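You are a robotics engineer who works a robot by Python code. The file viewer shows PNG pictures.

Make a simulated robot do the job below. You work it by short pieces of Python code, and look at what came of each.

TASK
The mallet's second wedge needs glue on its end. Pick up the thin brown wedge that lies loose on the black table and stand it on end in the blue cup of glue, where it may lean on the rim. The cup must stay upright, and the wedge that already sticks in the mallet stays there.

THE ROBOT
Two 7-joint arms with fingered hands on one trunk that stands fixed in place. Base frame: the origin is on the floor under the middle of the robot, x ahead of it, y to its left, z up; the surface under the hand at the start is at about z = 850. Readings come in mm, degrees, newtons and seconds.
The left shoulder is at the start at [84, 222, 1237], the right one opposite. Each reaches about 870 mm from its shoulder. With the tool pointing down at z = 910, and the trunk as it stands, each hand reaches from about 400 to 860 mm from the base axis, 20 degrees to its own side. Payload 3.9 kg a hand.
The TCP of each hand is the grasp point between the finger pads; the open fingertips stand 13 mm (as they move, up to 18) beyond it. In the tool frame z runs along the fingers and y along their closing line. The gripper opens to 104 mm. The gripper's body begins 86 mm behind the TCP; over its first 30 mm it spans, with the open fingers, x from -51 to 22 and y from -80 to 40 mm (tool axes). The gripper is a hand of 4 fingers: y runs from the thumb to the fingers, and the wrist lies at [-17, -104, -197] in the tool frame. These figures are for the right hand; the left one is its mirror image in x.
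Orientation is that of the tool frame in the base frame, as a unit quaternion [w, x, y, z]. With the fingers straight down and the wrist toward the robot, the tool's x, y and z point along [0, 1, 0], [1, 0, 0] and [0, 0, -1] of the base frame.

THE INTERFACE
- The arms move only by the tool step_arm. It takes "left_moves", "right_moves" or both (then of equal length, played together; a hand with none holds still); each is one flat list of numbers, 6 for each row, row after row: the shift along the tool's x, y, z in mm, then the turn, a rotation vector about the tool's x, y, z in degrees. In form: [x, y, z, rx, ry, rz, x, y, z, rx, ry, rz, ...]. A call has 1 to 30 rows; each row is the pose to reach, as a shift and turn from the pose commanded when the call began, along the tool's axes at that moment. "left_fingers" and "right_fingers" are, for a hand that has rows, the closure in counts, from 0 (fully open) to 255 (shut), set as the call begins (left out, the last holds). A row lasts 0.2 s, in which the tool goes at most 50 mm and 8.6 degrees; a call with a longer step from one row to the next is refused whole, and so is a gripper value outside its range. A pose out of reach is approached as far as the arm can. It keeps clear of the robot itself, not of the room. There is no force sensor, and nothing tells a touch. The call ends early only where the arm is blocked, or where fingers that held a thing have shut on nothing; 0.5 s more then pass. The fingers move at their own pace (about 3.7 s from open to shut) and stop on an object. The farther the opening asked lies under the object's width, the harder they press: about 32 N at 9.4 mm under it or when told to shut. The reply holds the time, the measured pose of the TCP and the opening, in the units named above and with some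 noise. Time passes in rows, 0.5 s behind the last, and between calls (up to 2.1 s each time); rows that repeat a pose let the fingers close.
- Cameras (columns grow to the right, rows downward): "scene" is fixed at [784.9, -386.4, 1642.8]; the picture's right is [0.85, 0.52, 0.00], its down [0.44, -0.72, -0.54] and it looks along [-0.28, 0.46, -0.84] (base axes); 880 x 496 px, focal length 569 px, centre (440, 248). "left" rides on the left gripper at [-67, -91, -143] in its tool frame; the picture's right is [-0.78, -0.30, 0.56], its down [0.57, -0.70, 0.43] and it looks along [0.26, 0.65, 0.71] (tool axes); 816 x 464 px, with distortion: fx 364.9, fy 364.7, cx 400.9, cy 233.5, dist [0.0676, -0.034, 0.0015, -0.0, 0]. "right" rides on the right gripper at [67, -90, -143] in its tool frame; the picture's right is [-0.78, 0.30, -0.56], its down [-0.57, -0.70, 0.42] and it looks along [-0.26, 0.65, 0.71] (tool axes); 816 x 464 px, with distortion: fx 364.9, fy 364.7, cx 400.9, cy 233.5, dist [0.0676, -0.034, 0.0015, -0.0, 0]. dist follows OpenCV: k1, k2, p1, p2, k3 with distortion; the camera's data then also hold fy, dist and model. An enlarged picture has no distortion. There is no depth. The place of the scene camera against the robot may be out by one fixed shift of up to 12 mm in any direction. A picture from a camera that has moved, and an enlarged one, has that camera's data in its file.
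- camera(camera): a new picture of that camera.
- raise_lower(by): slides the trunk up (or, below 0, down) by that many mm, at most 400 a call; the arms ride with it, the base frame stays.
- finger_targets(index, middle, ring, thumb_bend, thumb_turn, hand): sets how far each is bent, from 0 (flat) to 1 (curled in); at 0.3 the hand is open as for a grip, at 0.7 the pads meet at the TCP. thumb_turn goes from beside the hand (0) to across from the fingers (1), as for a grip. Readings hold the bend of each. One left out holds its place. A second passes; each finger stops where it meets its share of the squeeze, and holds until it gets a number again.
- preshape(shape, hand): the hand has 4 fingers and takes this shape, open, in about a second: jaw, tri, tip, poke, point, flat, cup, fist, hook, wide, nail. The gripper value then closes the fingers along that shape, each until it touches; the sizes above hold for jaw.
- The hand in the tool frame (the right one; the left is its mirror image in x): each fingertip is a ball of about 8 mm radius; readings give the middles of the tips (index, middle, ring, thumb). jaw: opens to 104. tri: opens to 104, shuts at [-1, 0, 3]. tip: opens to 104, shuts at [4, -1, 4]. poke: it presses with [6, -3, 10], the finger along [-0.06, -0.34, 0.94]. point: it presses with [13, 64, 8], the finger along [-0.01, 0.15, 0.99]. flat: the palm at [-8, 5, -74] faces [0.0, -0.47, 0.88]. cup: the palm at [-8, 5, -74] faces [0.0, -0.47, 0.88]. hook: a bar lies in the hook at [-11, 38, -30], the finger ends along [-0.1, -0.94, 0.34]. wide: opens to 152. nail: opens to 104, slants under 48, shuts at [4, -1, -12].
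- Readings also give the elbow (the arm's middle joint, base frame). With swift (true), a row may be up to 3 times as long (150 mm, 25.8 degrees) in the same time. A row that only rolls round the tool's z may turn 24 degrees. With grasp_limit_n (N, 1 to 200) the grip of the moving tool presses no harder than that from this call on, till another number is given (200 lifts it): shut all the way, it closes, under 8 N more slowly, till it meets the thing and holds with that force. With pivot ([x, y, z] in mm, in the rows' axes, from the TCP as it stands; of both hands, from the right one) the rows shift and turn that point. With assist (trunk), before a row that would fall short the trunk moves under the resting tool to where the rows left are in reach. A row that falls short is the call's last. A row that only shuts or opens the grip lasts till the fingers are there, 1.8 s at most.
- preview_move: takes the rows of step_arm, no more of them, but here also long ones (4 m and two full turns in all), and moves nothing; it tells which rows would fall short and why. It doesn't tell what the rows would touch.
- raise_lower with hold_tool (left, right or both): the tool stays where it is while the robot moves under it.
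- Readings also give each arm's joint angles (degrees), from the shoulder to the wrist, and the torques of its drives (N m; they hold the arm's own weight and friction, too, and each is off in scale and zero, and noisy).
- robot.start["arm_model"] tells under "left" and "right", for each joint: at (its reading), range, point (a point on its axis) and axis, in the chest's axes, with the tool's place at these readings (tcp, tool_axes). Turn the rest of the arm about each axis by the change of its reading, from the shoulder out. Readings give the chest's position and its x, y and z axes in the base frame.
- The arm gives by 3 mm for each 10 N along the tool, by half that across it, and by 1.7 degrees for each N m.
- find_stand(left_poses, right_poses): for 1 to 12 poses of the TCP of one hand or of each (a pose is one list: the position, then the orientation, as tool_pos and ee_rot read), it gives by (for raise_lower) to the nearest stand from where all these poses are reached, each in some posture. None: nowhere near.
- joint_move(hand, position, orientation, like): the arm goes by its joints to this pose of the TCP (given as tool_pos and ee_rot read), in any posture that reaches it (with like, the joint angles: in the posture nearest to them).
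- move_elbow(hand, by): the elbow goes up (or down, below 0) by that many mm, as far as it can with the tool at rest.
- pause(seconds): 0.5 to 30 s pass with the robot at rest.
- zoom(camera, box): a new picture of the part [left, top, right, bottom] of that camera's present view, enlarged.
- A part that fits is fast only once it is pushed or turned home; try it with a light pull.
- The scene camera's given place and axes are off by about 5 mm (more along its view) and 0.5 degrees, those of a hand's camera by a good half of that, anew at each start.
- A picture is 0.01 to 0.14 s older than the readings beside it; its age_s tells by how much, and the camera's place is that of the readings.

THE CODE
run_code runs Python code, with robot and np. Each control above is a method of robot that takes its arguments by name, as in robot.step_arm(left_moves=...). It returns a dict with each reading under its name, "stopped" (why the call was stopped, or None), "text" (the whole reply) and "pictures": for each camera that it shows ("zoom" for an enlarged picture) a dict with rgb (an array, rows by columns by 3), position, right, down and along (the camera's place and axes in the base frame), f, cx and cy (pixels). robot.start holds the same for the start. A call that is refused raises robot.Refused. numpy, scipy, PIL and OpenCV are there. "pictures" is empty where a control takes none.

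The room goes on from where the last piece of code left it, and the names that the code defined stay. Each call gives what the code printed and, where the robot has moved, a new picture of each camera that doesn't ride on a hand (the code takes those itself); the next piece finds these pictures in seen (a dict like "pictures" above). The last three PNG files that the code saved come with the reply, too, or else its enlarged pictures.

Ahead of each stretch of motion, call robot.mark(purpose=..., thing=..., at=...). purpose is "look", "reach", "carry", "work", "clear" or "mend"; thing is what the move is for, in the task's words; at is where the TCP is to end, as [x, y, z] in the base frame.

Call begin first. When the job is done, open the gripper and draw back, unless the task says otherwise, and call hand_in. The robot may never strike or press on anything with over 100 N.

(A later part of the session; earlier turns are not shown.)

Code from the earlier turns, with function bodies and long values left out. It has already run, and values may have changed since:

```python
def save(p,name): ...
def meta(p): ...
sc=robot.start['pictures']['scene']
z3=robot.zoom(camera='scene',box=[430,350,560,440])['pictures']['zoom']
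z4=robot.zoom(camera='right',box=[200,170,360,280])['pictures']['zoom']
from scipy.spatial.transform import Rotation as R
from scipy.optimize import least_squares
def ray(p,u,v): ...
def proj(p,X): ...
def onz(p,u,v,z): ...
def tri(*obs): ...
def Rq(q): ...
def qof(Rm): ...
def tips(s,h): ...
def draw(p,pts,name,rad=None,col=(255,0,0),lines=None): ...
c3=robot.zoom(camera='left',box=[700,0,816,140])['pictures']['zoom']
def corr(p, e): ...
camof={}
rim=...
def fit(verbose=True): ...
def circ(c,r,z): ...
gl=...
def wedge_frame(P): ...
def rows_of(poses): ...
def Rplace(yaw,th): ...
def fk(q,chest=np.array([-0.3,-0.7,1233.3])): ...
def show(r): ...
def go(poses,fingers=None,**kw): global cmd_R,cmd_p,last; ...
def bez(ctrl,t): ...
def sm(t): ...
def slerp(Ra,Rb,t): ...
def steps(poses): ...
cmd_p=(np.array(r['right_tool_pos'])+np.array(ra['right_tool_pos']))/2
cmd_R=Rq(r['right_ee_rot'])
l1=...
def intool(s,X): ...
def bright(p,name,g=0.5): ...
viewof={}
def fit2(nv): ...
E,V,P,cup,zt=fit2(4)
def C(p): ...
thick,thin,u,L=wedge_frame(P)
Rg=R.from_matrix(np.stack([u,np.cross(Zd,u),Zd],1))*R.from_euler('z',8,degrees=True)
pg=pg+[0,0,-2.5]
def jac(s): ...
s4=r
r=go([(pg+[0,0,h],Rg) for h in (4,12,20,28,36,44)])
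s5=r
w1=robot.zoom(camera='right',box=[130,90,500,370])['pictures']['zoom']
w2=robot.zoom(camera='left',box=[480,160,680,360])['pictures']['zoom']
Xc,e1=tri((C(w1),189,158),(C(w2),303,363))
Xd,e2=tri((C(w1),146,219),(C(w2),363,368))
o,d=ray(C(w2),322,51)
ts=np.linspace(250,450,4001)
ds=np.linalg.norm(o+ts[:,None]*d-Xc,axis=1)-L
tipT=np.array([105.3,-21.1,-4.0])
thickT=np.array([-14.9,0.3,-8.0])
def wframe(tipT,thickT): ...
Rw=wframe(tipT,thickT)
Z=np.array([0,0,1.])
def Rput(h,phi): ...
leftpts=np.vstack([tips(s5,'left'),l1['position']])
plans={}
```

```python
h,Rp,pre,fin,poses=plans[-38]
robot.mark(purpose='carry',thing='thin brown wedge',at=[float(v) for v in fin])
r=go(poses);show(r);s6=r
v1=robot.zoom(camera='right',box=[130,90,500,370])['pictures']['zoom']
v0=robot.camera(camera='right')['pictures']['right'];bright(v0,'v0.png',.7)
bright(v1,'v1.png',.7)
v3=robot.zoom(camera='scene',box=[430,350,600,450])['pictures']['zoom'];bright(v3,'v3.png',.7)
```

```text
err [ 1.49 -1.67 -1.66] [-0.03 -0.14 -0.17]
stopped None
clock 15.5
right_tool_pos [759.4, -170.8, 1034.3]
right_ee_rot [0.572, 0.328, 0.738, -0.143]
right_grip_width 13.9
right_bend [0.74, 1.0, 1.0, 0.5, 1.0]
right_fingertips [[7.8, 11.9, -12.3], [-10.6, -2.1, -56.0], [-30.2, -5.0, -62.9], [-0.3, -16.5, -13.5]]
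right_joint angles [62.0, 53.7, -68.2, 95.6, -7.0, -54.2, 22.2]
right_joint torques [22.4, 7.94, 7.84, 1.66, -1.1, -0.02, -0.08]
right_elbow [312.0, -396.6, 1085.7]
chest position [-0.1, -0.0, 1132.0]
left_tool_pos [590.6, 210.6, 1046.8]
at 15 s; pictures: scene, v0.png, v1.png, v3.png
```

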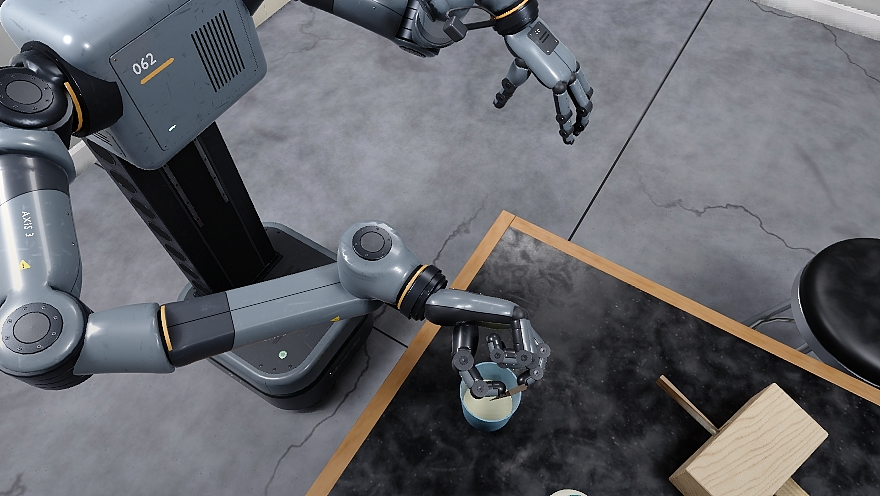

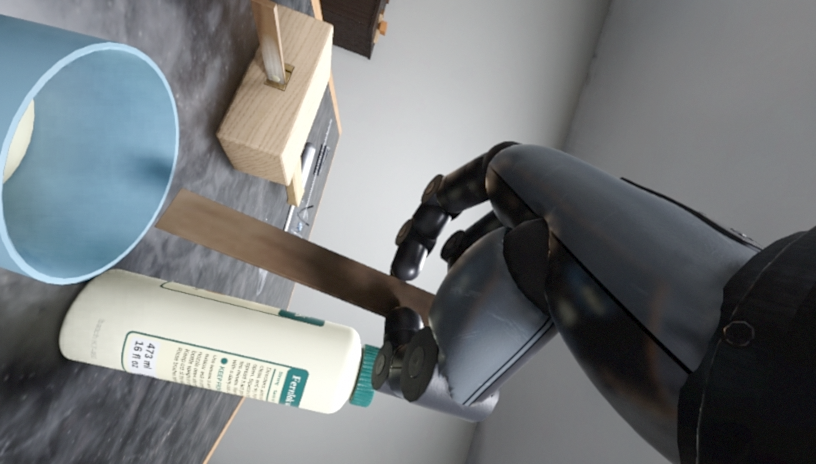

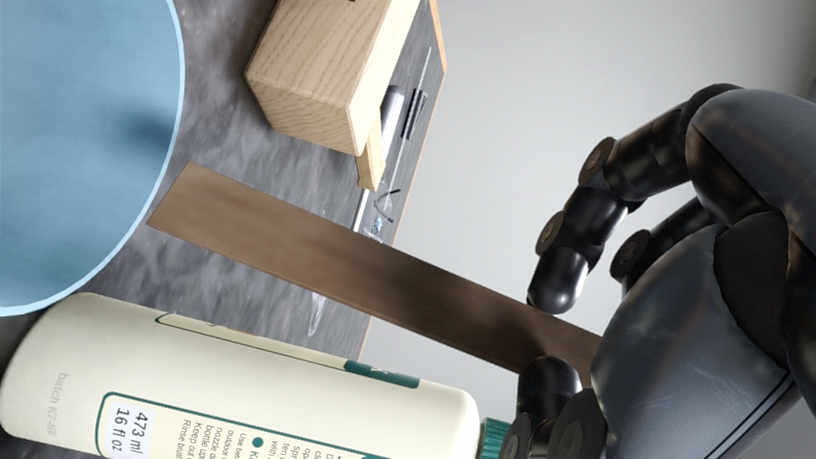

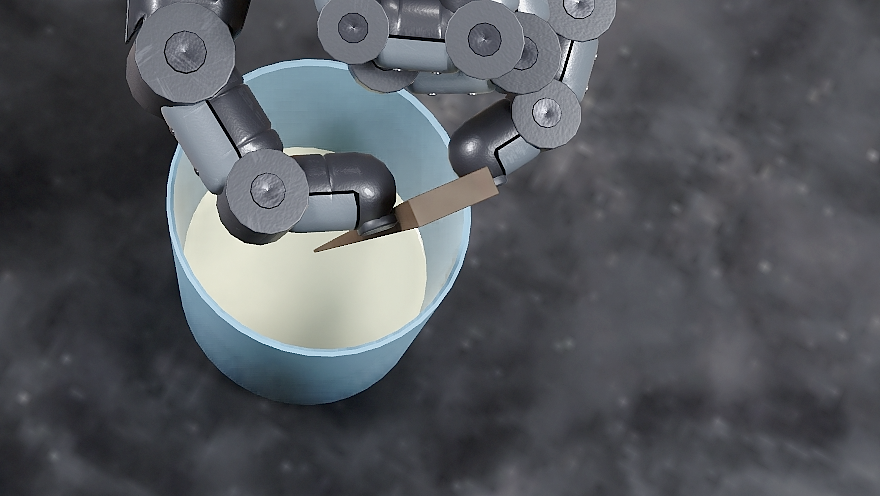

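```python
for p in (v0,v1): camof[id(p)]=2;viewof[id(p)]=None
camof[id(v3)]=0;viewof[id(v3)]=None
v4=robot.zoom(camera='right',box=[0,20,230,300])['pictures']['zoom'];camof[id(v4)]=2;viewof[id(v4)]=None
def world(s,X): return Rq(s['right_ee_rot']).apply(X)+s['right_tool_pos']
Xd,e=tri((C(v1),146,223),(C(v3),314,251));print('tip D',Xd,e,intool(s6,Xd),'pred',world(s6,[103.67,-30.7,-4.74]))
draw(C(v4),[world(s6,tipT)],'v4.png',lines=[circ(cup,cup[3],cup[2])])
draw(C(v3),[world(s6,tipT),world(s6,thickT)],'v3.png',lines=[circ(cup,cup[3],cup[2])])
print(world(s6,tipT),world(s6,thickT),onz(C(v3),452,198,world(s6,thickT)[2]))
```

```text
tip D [ 725.91 -158.37  933.86] [0.09 0.09] [102.59 -28.94  -1.82] pred [ 722.44 -157.62  933.44]
[ 729.   -150.39  933.26] [ 755.53 -170.66 1050.77] [ 756.35 -169.74 1050.77]
at 15 s; pictures: v4.png, v3.png
```

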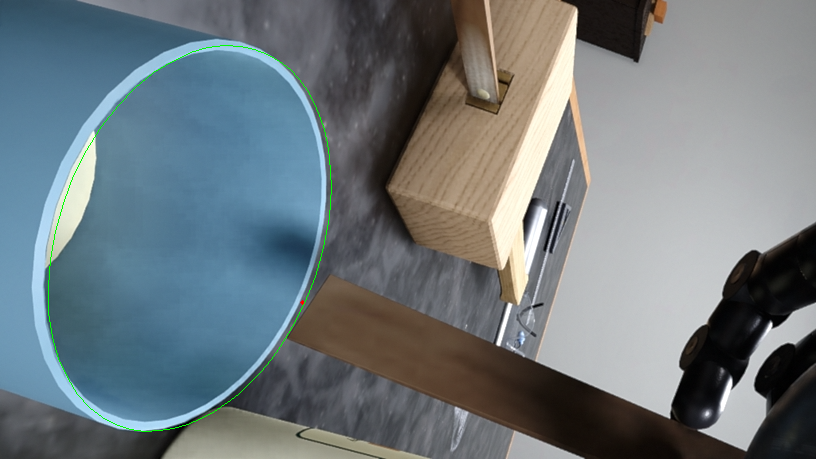

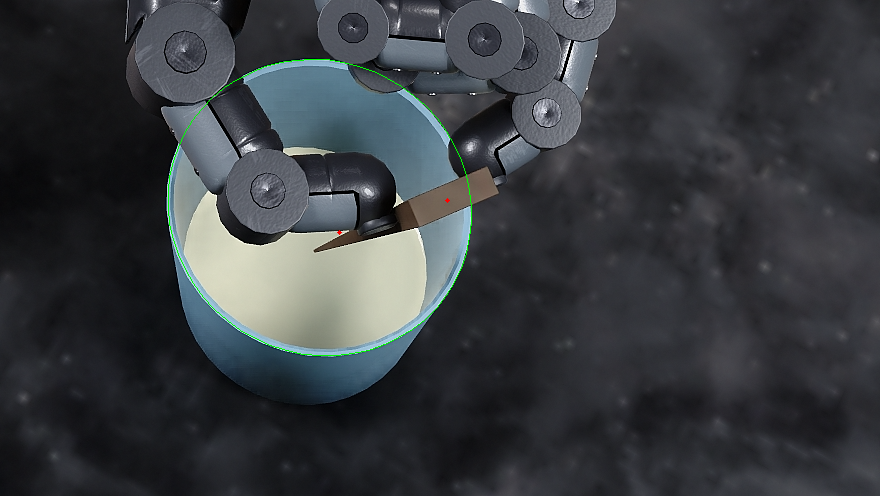

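```python
rp=[(z3,rim[0][1]),(v4,[(225,38),(150,60),(92,119),(52,195),(32,285),(45,360),(85,413),(140,431),(200,414),(270,358),(315,270),(329,190),(318,115),(280,58)])]
s=least_squares(lambda x:[np.linalg.norm(onz(C(p),a,b,x[2])[:2]-x[:2])-x[3] for p,pts in rp for a,b in pts],cup);cup2=s.x;print(cup2,np.abs(s.fun).max())
tipT2=intool(s6,Xd)+Rw.apply([0,9.6,0]);thickT2=intool(s6,onz(C(v3),452,198,world(s6,thickT)[2]))
print(tipT2,thickT2,np.linalg.norm(tipT2-thickT2))
a=world(s6,tipT2)-world(s6,thickT2);a/=np.linalg.norm(a);bdir=np.cross(Z,h)
print('lean',np.degrees(np.arcsin(-a@h)),'side',np.degrees(np.arcsin(-a@bdir)))
t=world(s6,tipT2)-np.r_[cup2[:2],cup2[2]];print('tip rel rim centre',t@h,t@bdir,t[2])
# cup height from base outline
for p,pts in ((z3,[(400,449),(330,431),(470,430),(285,391)]),(z4,[(360,381),(290,360),(240,304),(420,366)]),(c3,[(700,421),(620,408),(790,405)])):
    print([[round(float(np.linalg.norm(onz(C(p),a_,b_,zz)[:2]-cup[:2])),1) for a_,b_ in pts] for zz in (846,850,854)])
```

```text
[ 719.24 -141.94  920.23   40.29] 0.9053736382392756
[104.27 -19.49  -1.82] [-14.71   1.52  -7.92] 120.97532829982724
lean 14.846297815917108 side 0.0846358170646184
tip rel rim centre 15.365931816293662 0.7667239708445647 13.5989337359797
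[[32.2, 32.7, 32.9, 33.5], [33.3, 33.8, 33.6, 34.2], [34.4, 34.8, 34.3, 35.0]]
[[31.0, 29.5, 30.4, 33.6], [32.5, 31.6, 31.9, 34.0], [34.1, 33.6, 33.4, 34.5]]
[[27.9, 28.9, 29.7], [30.9, 31.3, 31.9], [33.9, 33.8, 34.2]]
at 15 s; pictures: none, as the robot has not moved
```

```python
p0=cmd_p.copy();fin=p0+[0,0,-80]-0.5*bdir
robot.mark(purpose='carry',thing='thin brown wedge',at=[float(v) for v in fin])
fz=[.06,.2,.38,.56,.72,.84,.92,.97,1]
r=go([(p0+(fin-p0)*f,Rp) for f in fz]);show(r);s7=r
u1=robot.zoom(camera='right',box=[130,90,500,370])['pictures']['zoom'];bright(u1,'u1.png',.7)
u3=robot.zoom(camera='scene',box=[430,350,600,450])['pictures']['zoom'];bright(u3,'u3.png',.7)
u2=robot.camera(camera='right')['pictures']['right'];bright(u2,'u2.png',.7)
print(np.linalg.lstsq(jac(s7),np.array(s7['right_joint torques'])-s6['right_joint torques'],rcond=None)[0])
```

```text
err [ 1.59  0.03 -1.06] [-0.03 -0.14 -0.17]
stopped None
clock 17.5
right_tool_pos [759.2, -169.5, 954.9]
right_ee_rot [0.572, 0.328, 0.738, -0.143]
right_grip_width 13.9
right_bend [0.74, 1.0, 1.0, 0.5, 1.0]
right_fingertips [[7.8, 11.9, -12.3], [-10.6, -2.1, -56.0], [-30.2, -5.0, -62.9], [-0.3, -16.5, -13.5]]
right_joint angles [56.0, 49.5, -70.9, 89.1, -18.5, -51.2, 30.6]
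right_joint torques [22.64, 7.5, 6.85, 2.02, -0.89, -0.18, -0.07]
right_elbow [307.6, -386.5, 1048.3]
chest position [0.1, 0.3, 1132.4]
left_tool_pos [590.6, 210.5, 1046.7]
[-0.61  0.66 -0.42]
at 18 s; pictures: scene, u1.png, u3.png, u2.png
```

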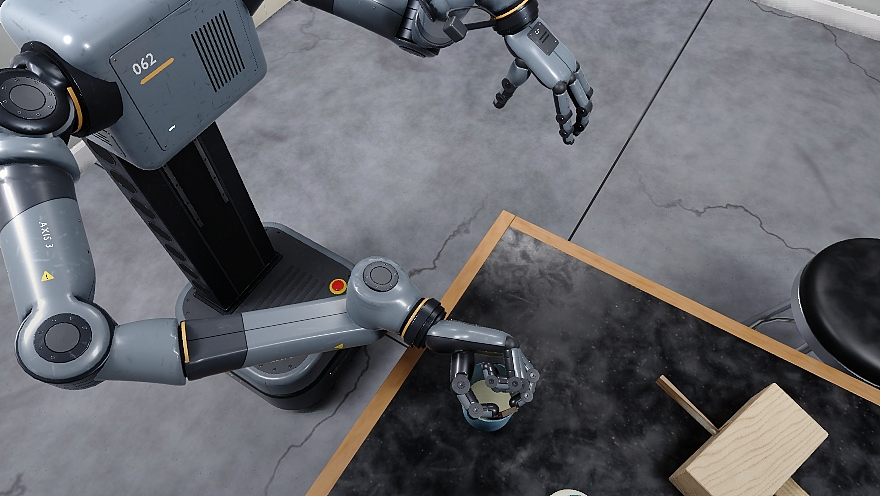

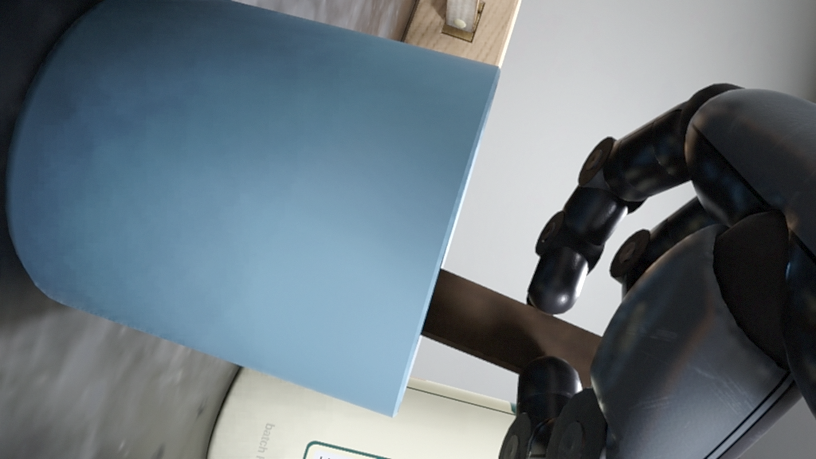

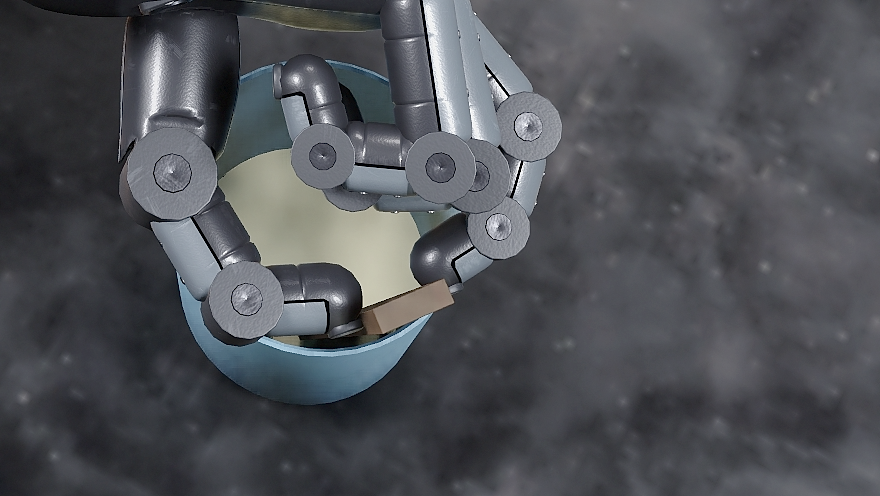

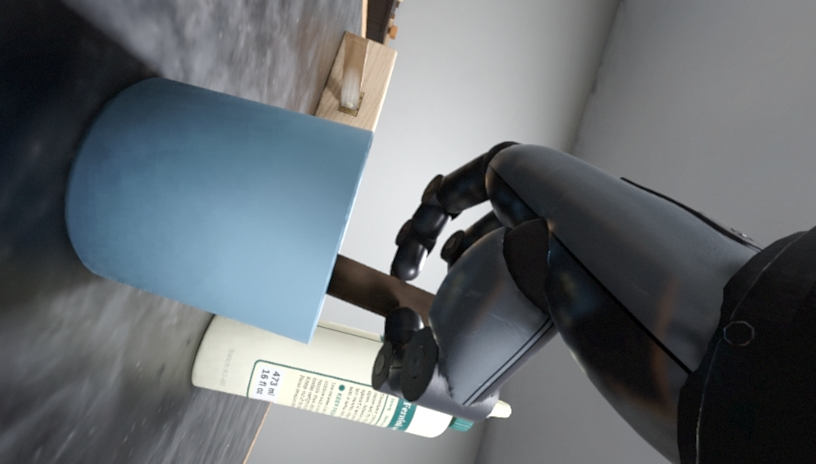

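```python
back=fin-h*95+Z*105
robot.mark(purpose='clear',thing='thin brown wedge',at=[float(v) for v in back])
r=go([(fin,Rp)]*2,fingers=157);show(r);s8=r
u1=robot.zoom(camera='right',box=[130,90,500,370])['pictures']['zoom'];bright(u1,'u1.png',.7)
u3=robot.zoom(camera='scene',box=[430,350,600,450])['pictures']['zoom'];bright(u3,'u3.png',.7)
```

```text
err [ 1.39 -0.27 -1.36] [-0.03 -0.14 -0.17]
stopped None
clock 18.9
right_tool_pos [759.0, -169.8, 954.6]
right_ee_rot [0.572, 0.328, 0.738, -0.143]
right_grip_width 40.6
right_bend [0.66, 0.93, 0.95, 0.43, 1.0]
right_fingertips [[9.3, 27.6, -11.5], [-11.4, -3.5, -46.3], [-30.0, -6.2, -54.8], [0.5, -28.6, -13.2]]
right_joint angles [55.9, 49.6, -70.9, 89.2, -18.4, -51.2, 30.6]
right_joint torques [22.92, 6.76, 7.48, 2.01, -0.97, -0.17, -0.1]
right_elbow [307.6, -386.5, 1048.3]
chest position [-0.0, 0.3, 1132.4]
left_tool_pos [590.5, 210.5, 1046.9]
at 19 s; pictures: scene, u1.png, u3.png
```

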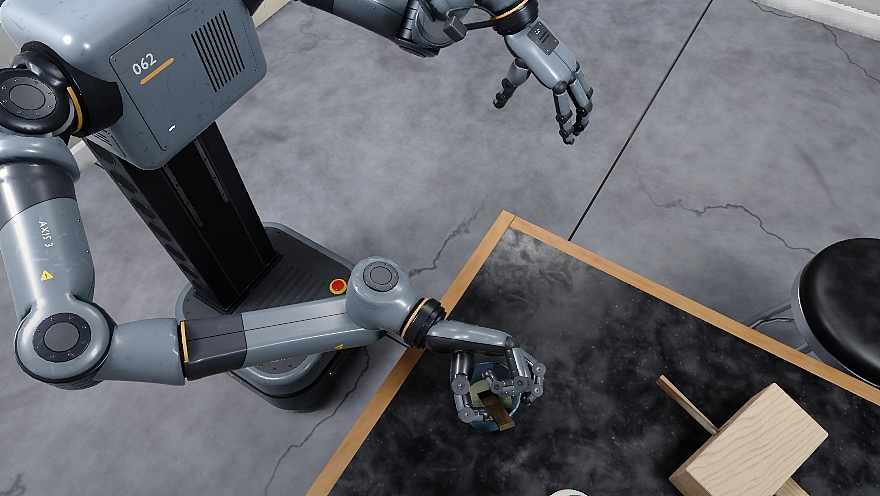

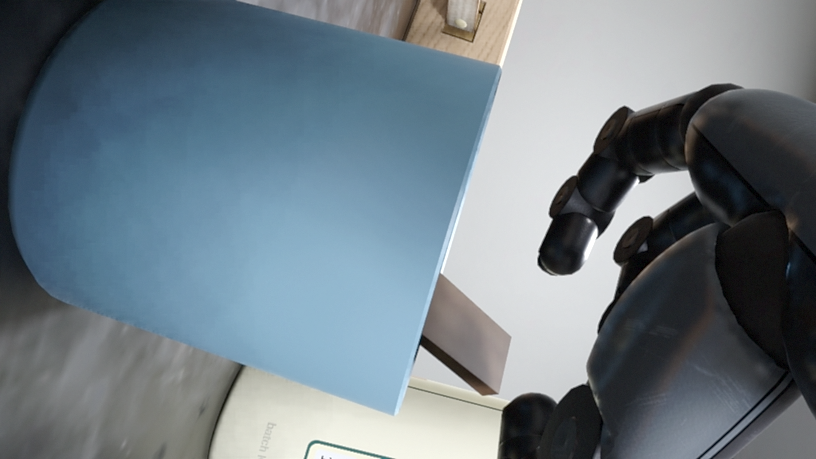

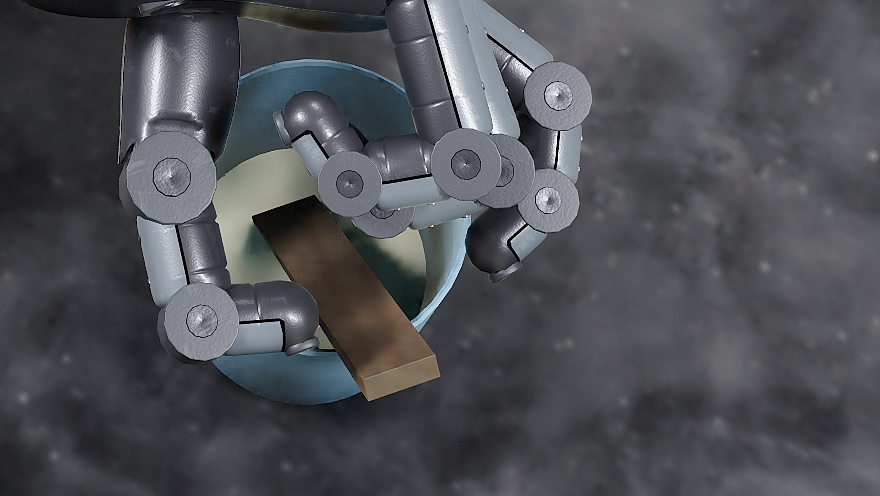

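```python
camof[id(u1)]=2;camof[id(u3)]=0;viewof[id(u1)]=None;viewof[id(u3)]=None
A,e=tri((C(u1),511,337),(C(u3),435,355));B,e2=tri((C(u1),499,393),(C(u3),363,379));print(A,e,B,e2,np.linalg.norm(A-B))
s=least_squares(lambda x:[np.linalg.norm(onz(C(p),a_,b_,x[0])[:2]-cup[:2])-x[1] for p,pts in gl for a_,b_ in pts],[870,33]);zg=s.x[0];print('glue',s.x)
G=(onz(C(u3),251,216,zg)+onz(C(u3),314,195,zg))/2
T=(A+B)/2;d=(G-T)/np.linalg.norm(G-T);tipw=T+d*L
print('lean',np.degrees(np.arccos(-d[2])),'tip',tipw,np.linalg.norm(tipw[:2]-cup[:2]),'wet length',L-np.linalg.norm(G-T))
u3b=robot.zoom(camera='scene',box=[430,350,600,450])['pictures']['zoom'];bright(u3b,'u3.png',.7)
```

```text
[ 765.02 -169.89  947.24] [0.26 0.26] [ 752.73 -184.12  947.03] [0.12 0.12] 18.802386199534112
glue [868.74  33.68]
lean 41.8097170417268 tip [ 697.52 -123.22  855.91] 29.121683770251458 wet length 17.20763533384816
at 19 s; pictures: u3.png
```

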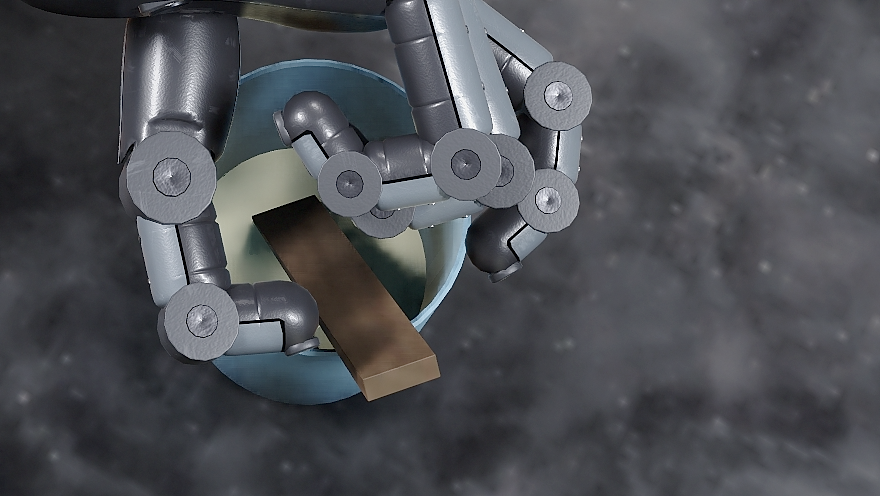

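```python
n=8
ctrl=[fin,fin-h*15+Z*45,back]
poses=[(bez(ctrl,sm(i/n)),Rp) for i in range(1,n+1)]
pv=robot.preview_move(right_moves=rows_of(poses))['text'];print(pv,steps(poses))
if pv.startswith('every row'):
    r=go(poses,fingers=0);show(r)
    e3=robot.zoom(camera='scene',box=[430,350,600,450])['pictures']['zoom'];bright(e3,'e3.png',.8)
    e1=robot.camera(camera='right')['pictures']['right'];save(e1,'e1.png')
    e2=robot.camera(camera='left')['pictures']['left'];save(e2,'e2.png')
```

```text
every row is in reach
right fingertips at the last pose, as now bent (base frame): [[690.0, -81.0, 1059.0], [647.0, -91.0, 1084.0], [642.0, -95.0, 1104.0], [654.0, -125.0, 1059.0]] (np.float64(27.871017487903774), np.float64(0.0))
err [-2.35 -0.66 -1.36] [-0.03 -0.14 -0.17]
stopped None
clock 20.9
right_tool_pos [680.4, -111.7, 1059.6]
right_ee_rot [0.572, 0.328, 0.738, -0.143]
right_grip_width 98.7
right_bend [0.32, 0.93, 0.95, 0.34, 0.98]
right_fingertips [[11.8, 58.3, 2.3], [-11.4, -3.5, -46.3], [-30.0, -6.2, -54.8], [-0.4, -60.1, 0.7]]
right_joint angles [62.1, 52.3, -67.2, 111.4, -5.6, -71.1, 18.9]
right_joint torques [20.87, 5.51, 7.54, 1.37, -1.32, -0.08, -0.07]
right_elbow [314.7, -388.7, 1082.4]
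chest position [-0.0, 0.4, 1132.9]
left_tool_pos [590.5, 210.5, 1046.8]
at 21 s; pictures: scene, e3.png, e1.png, e2.png
```

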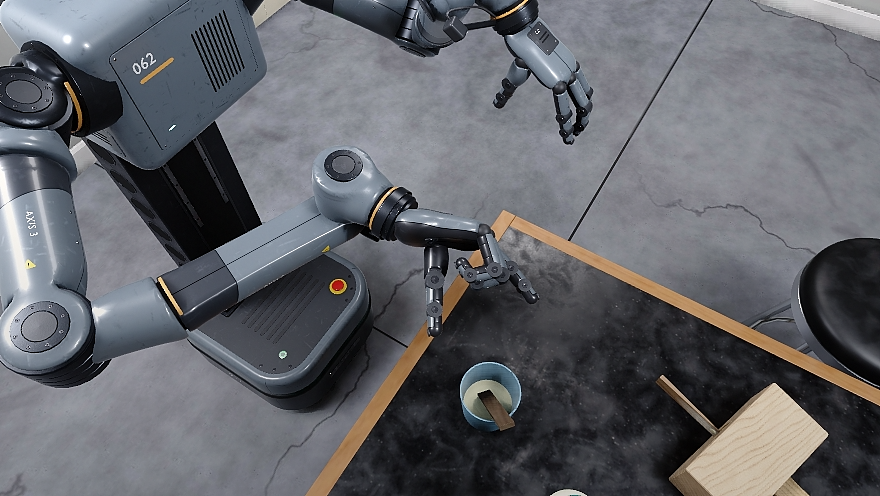

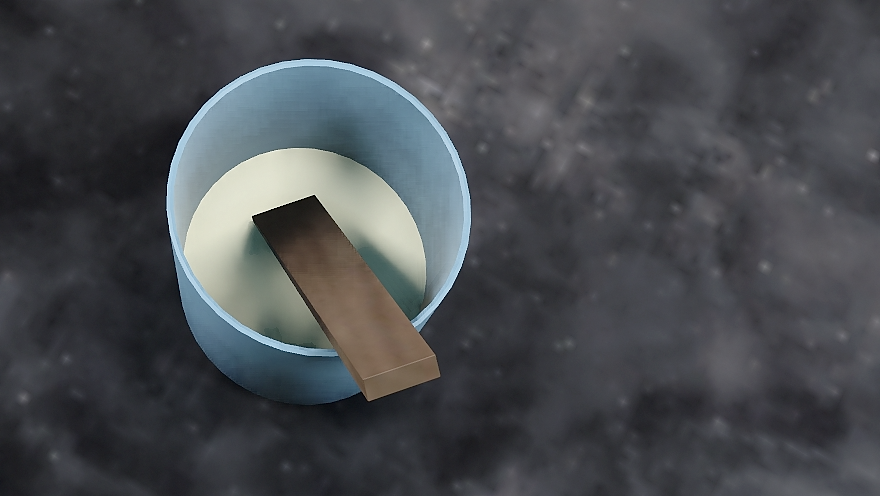

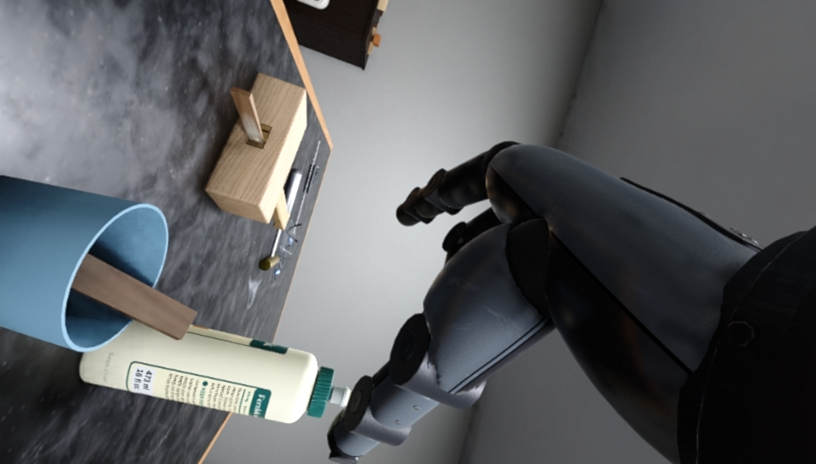

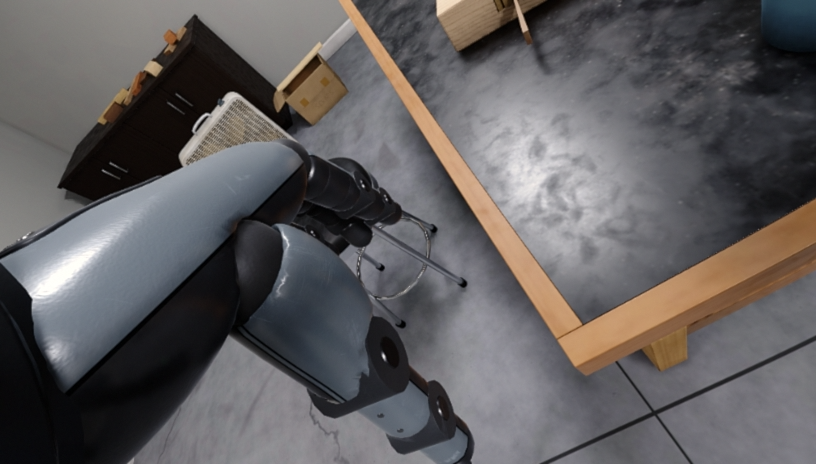

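Request:
hand_in()

```text
Handed in.
```

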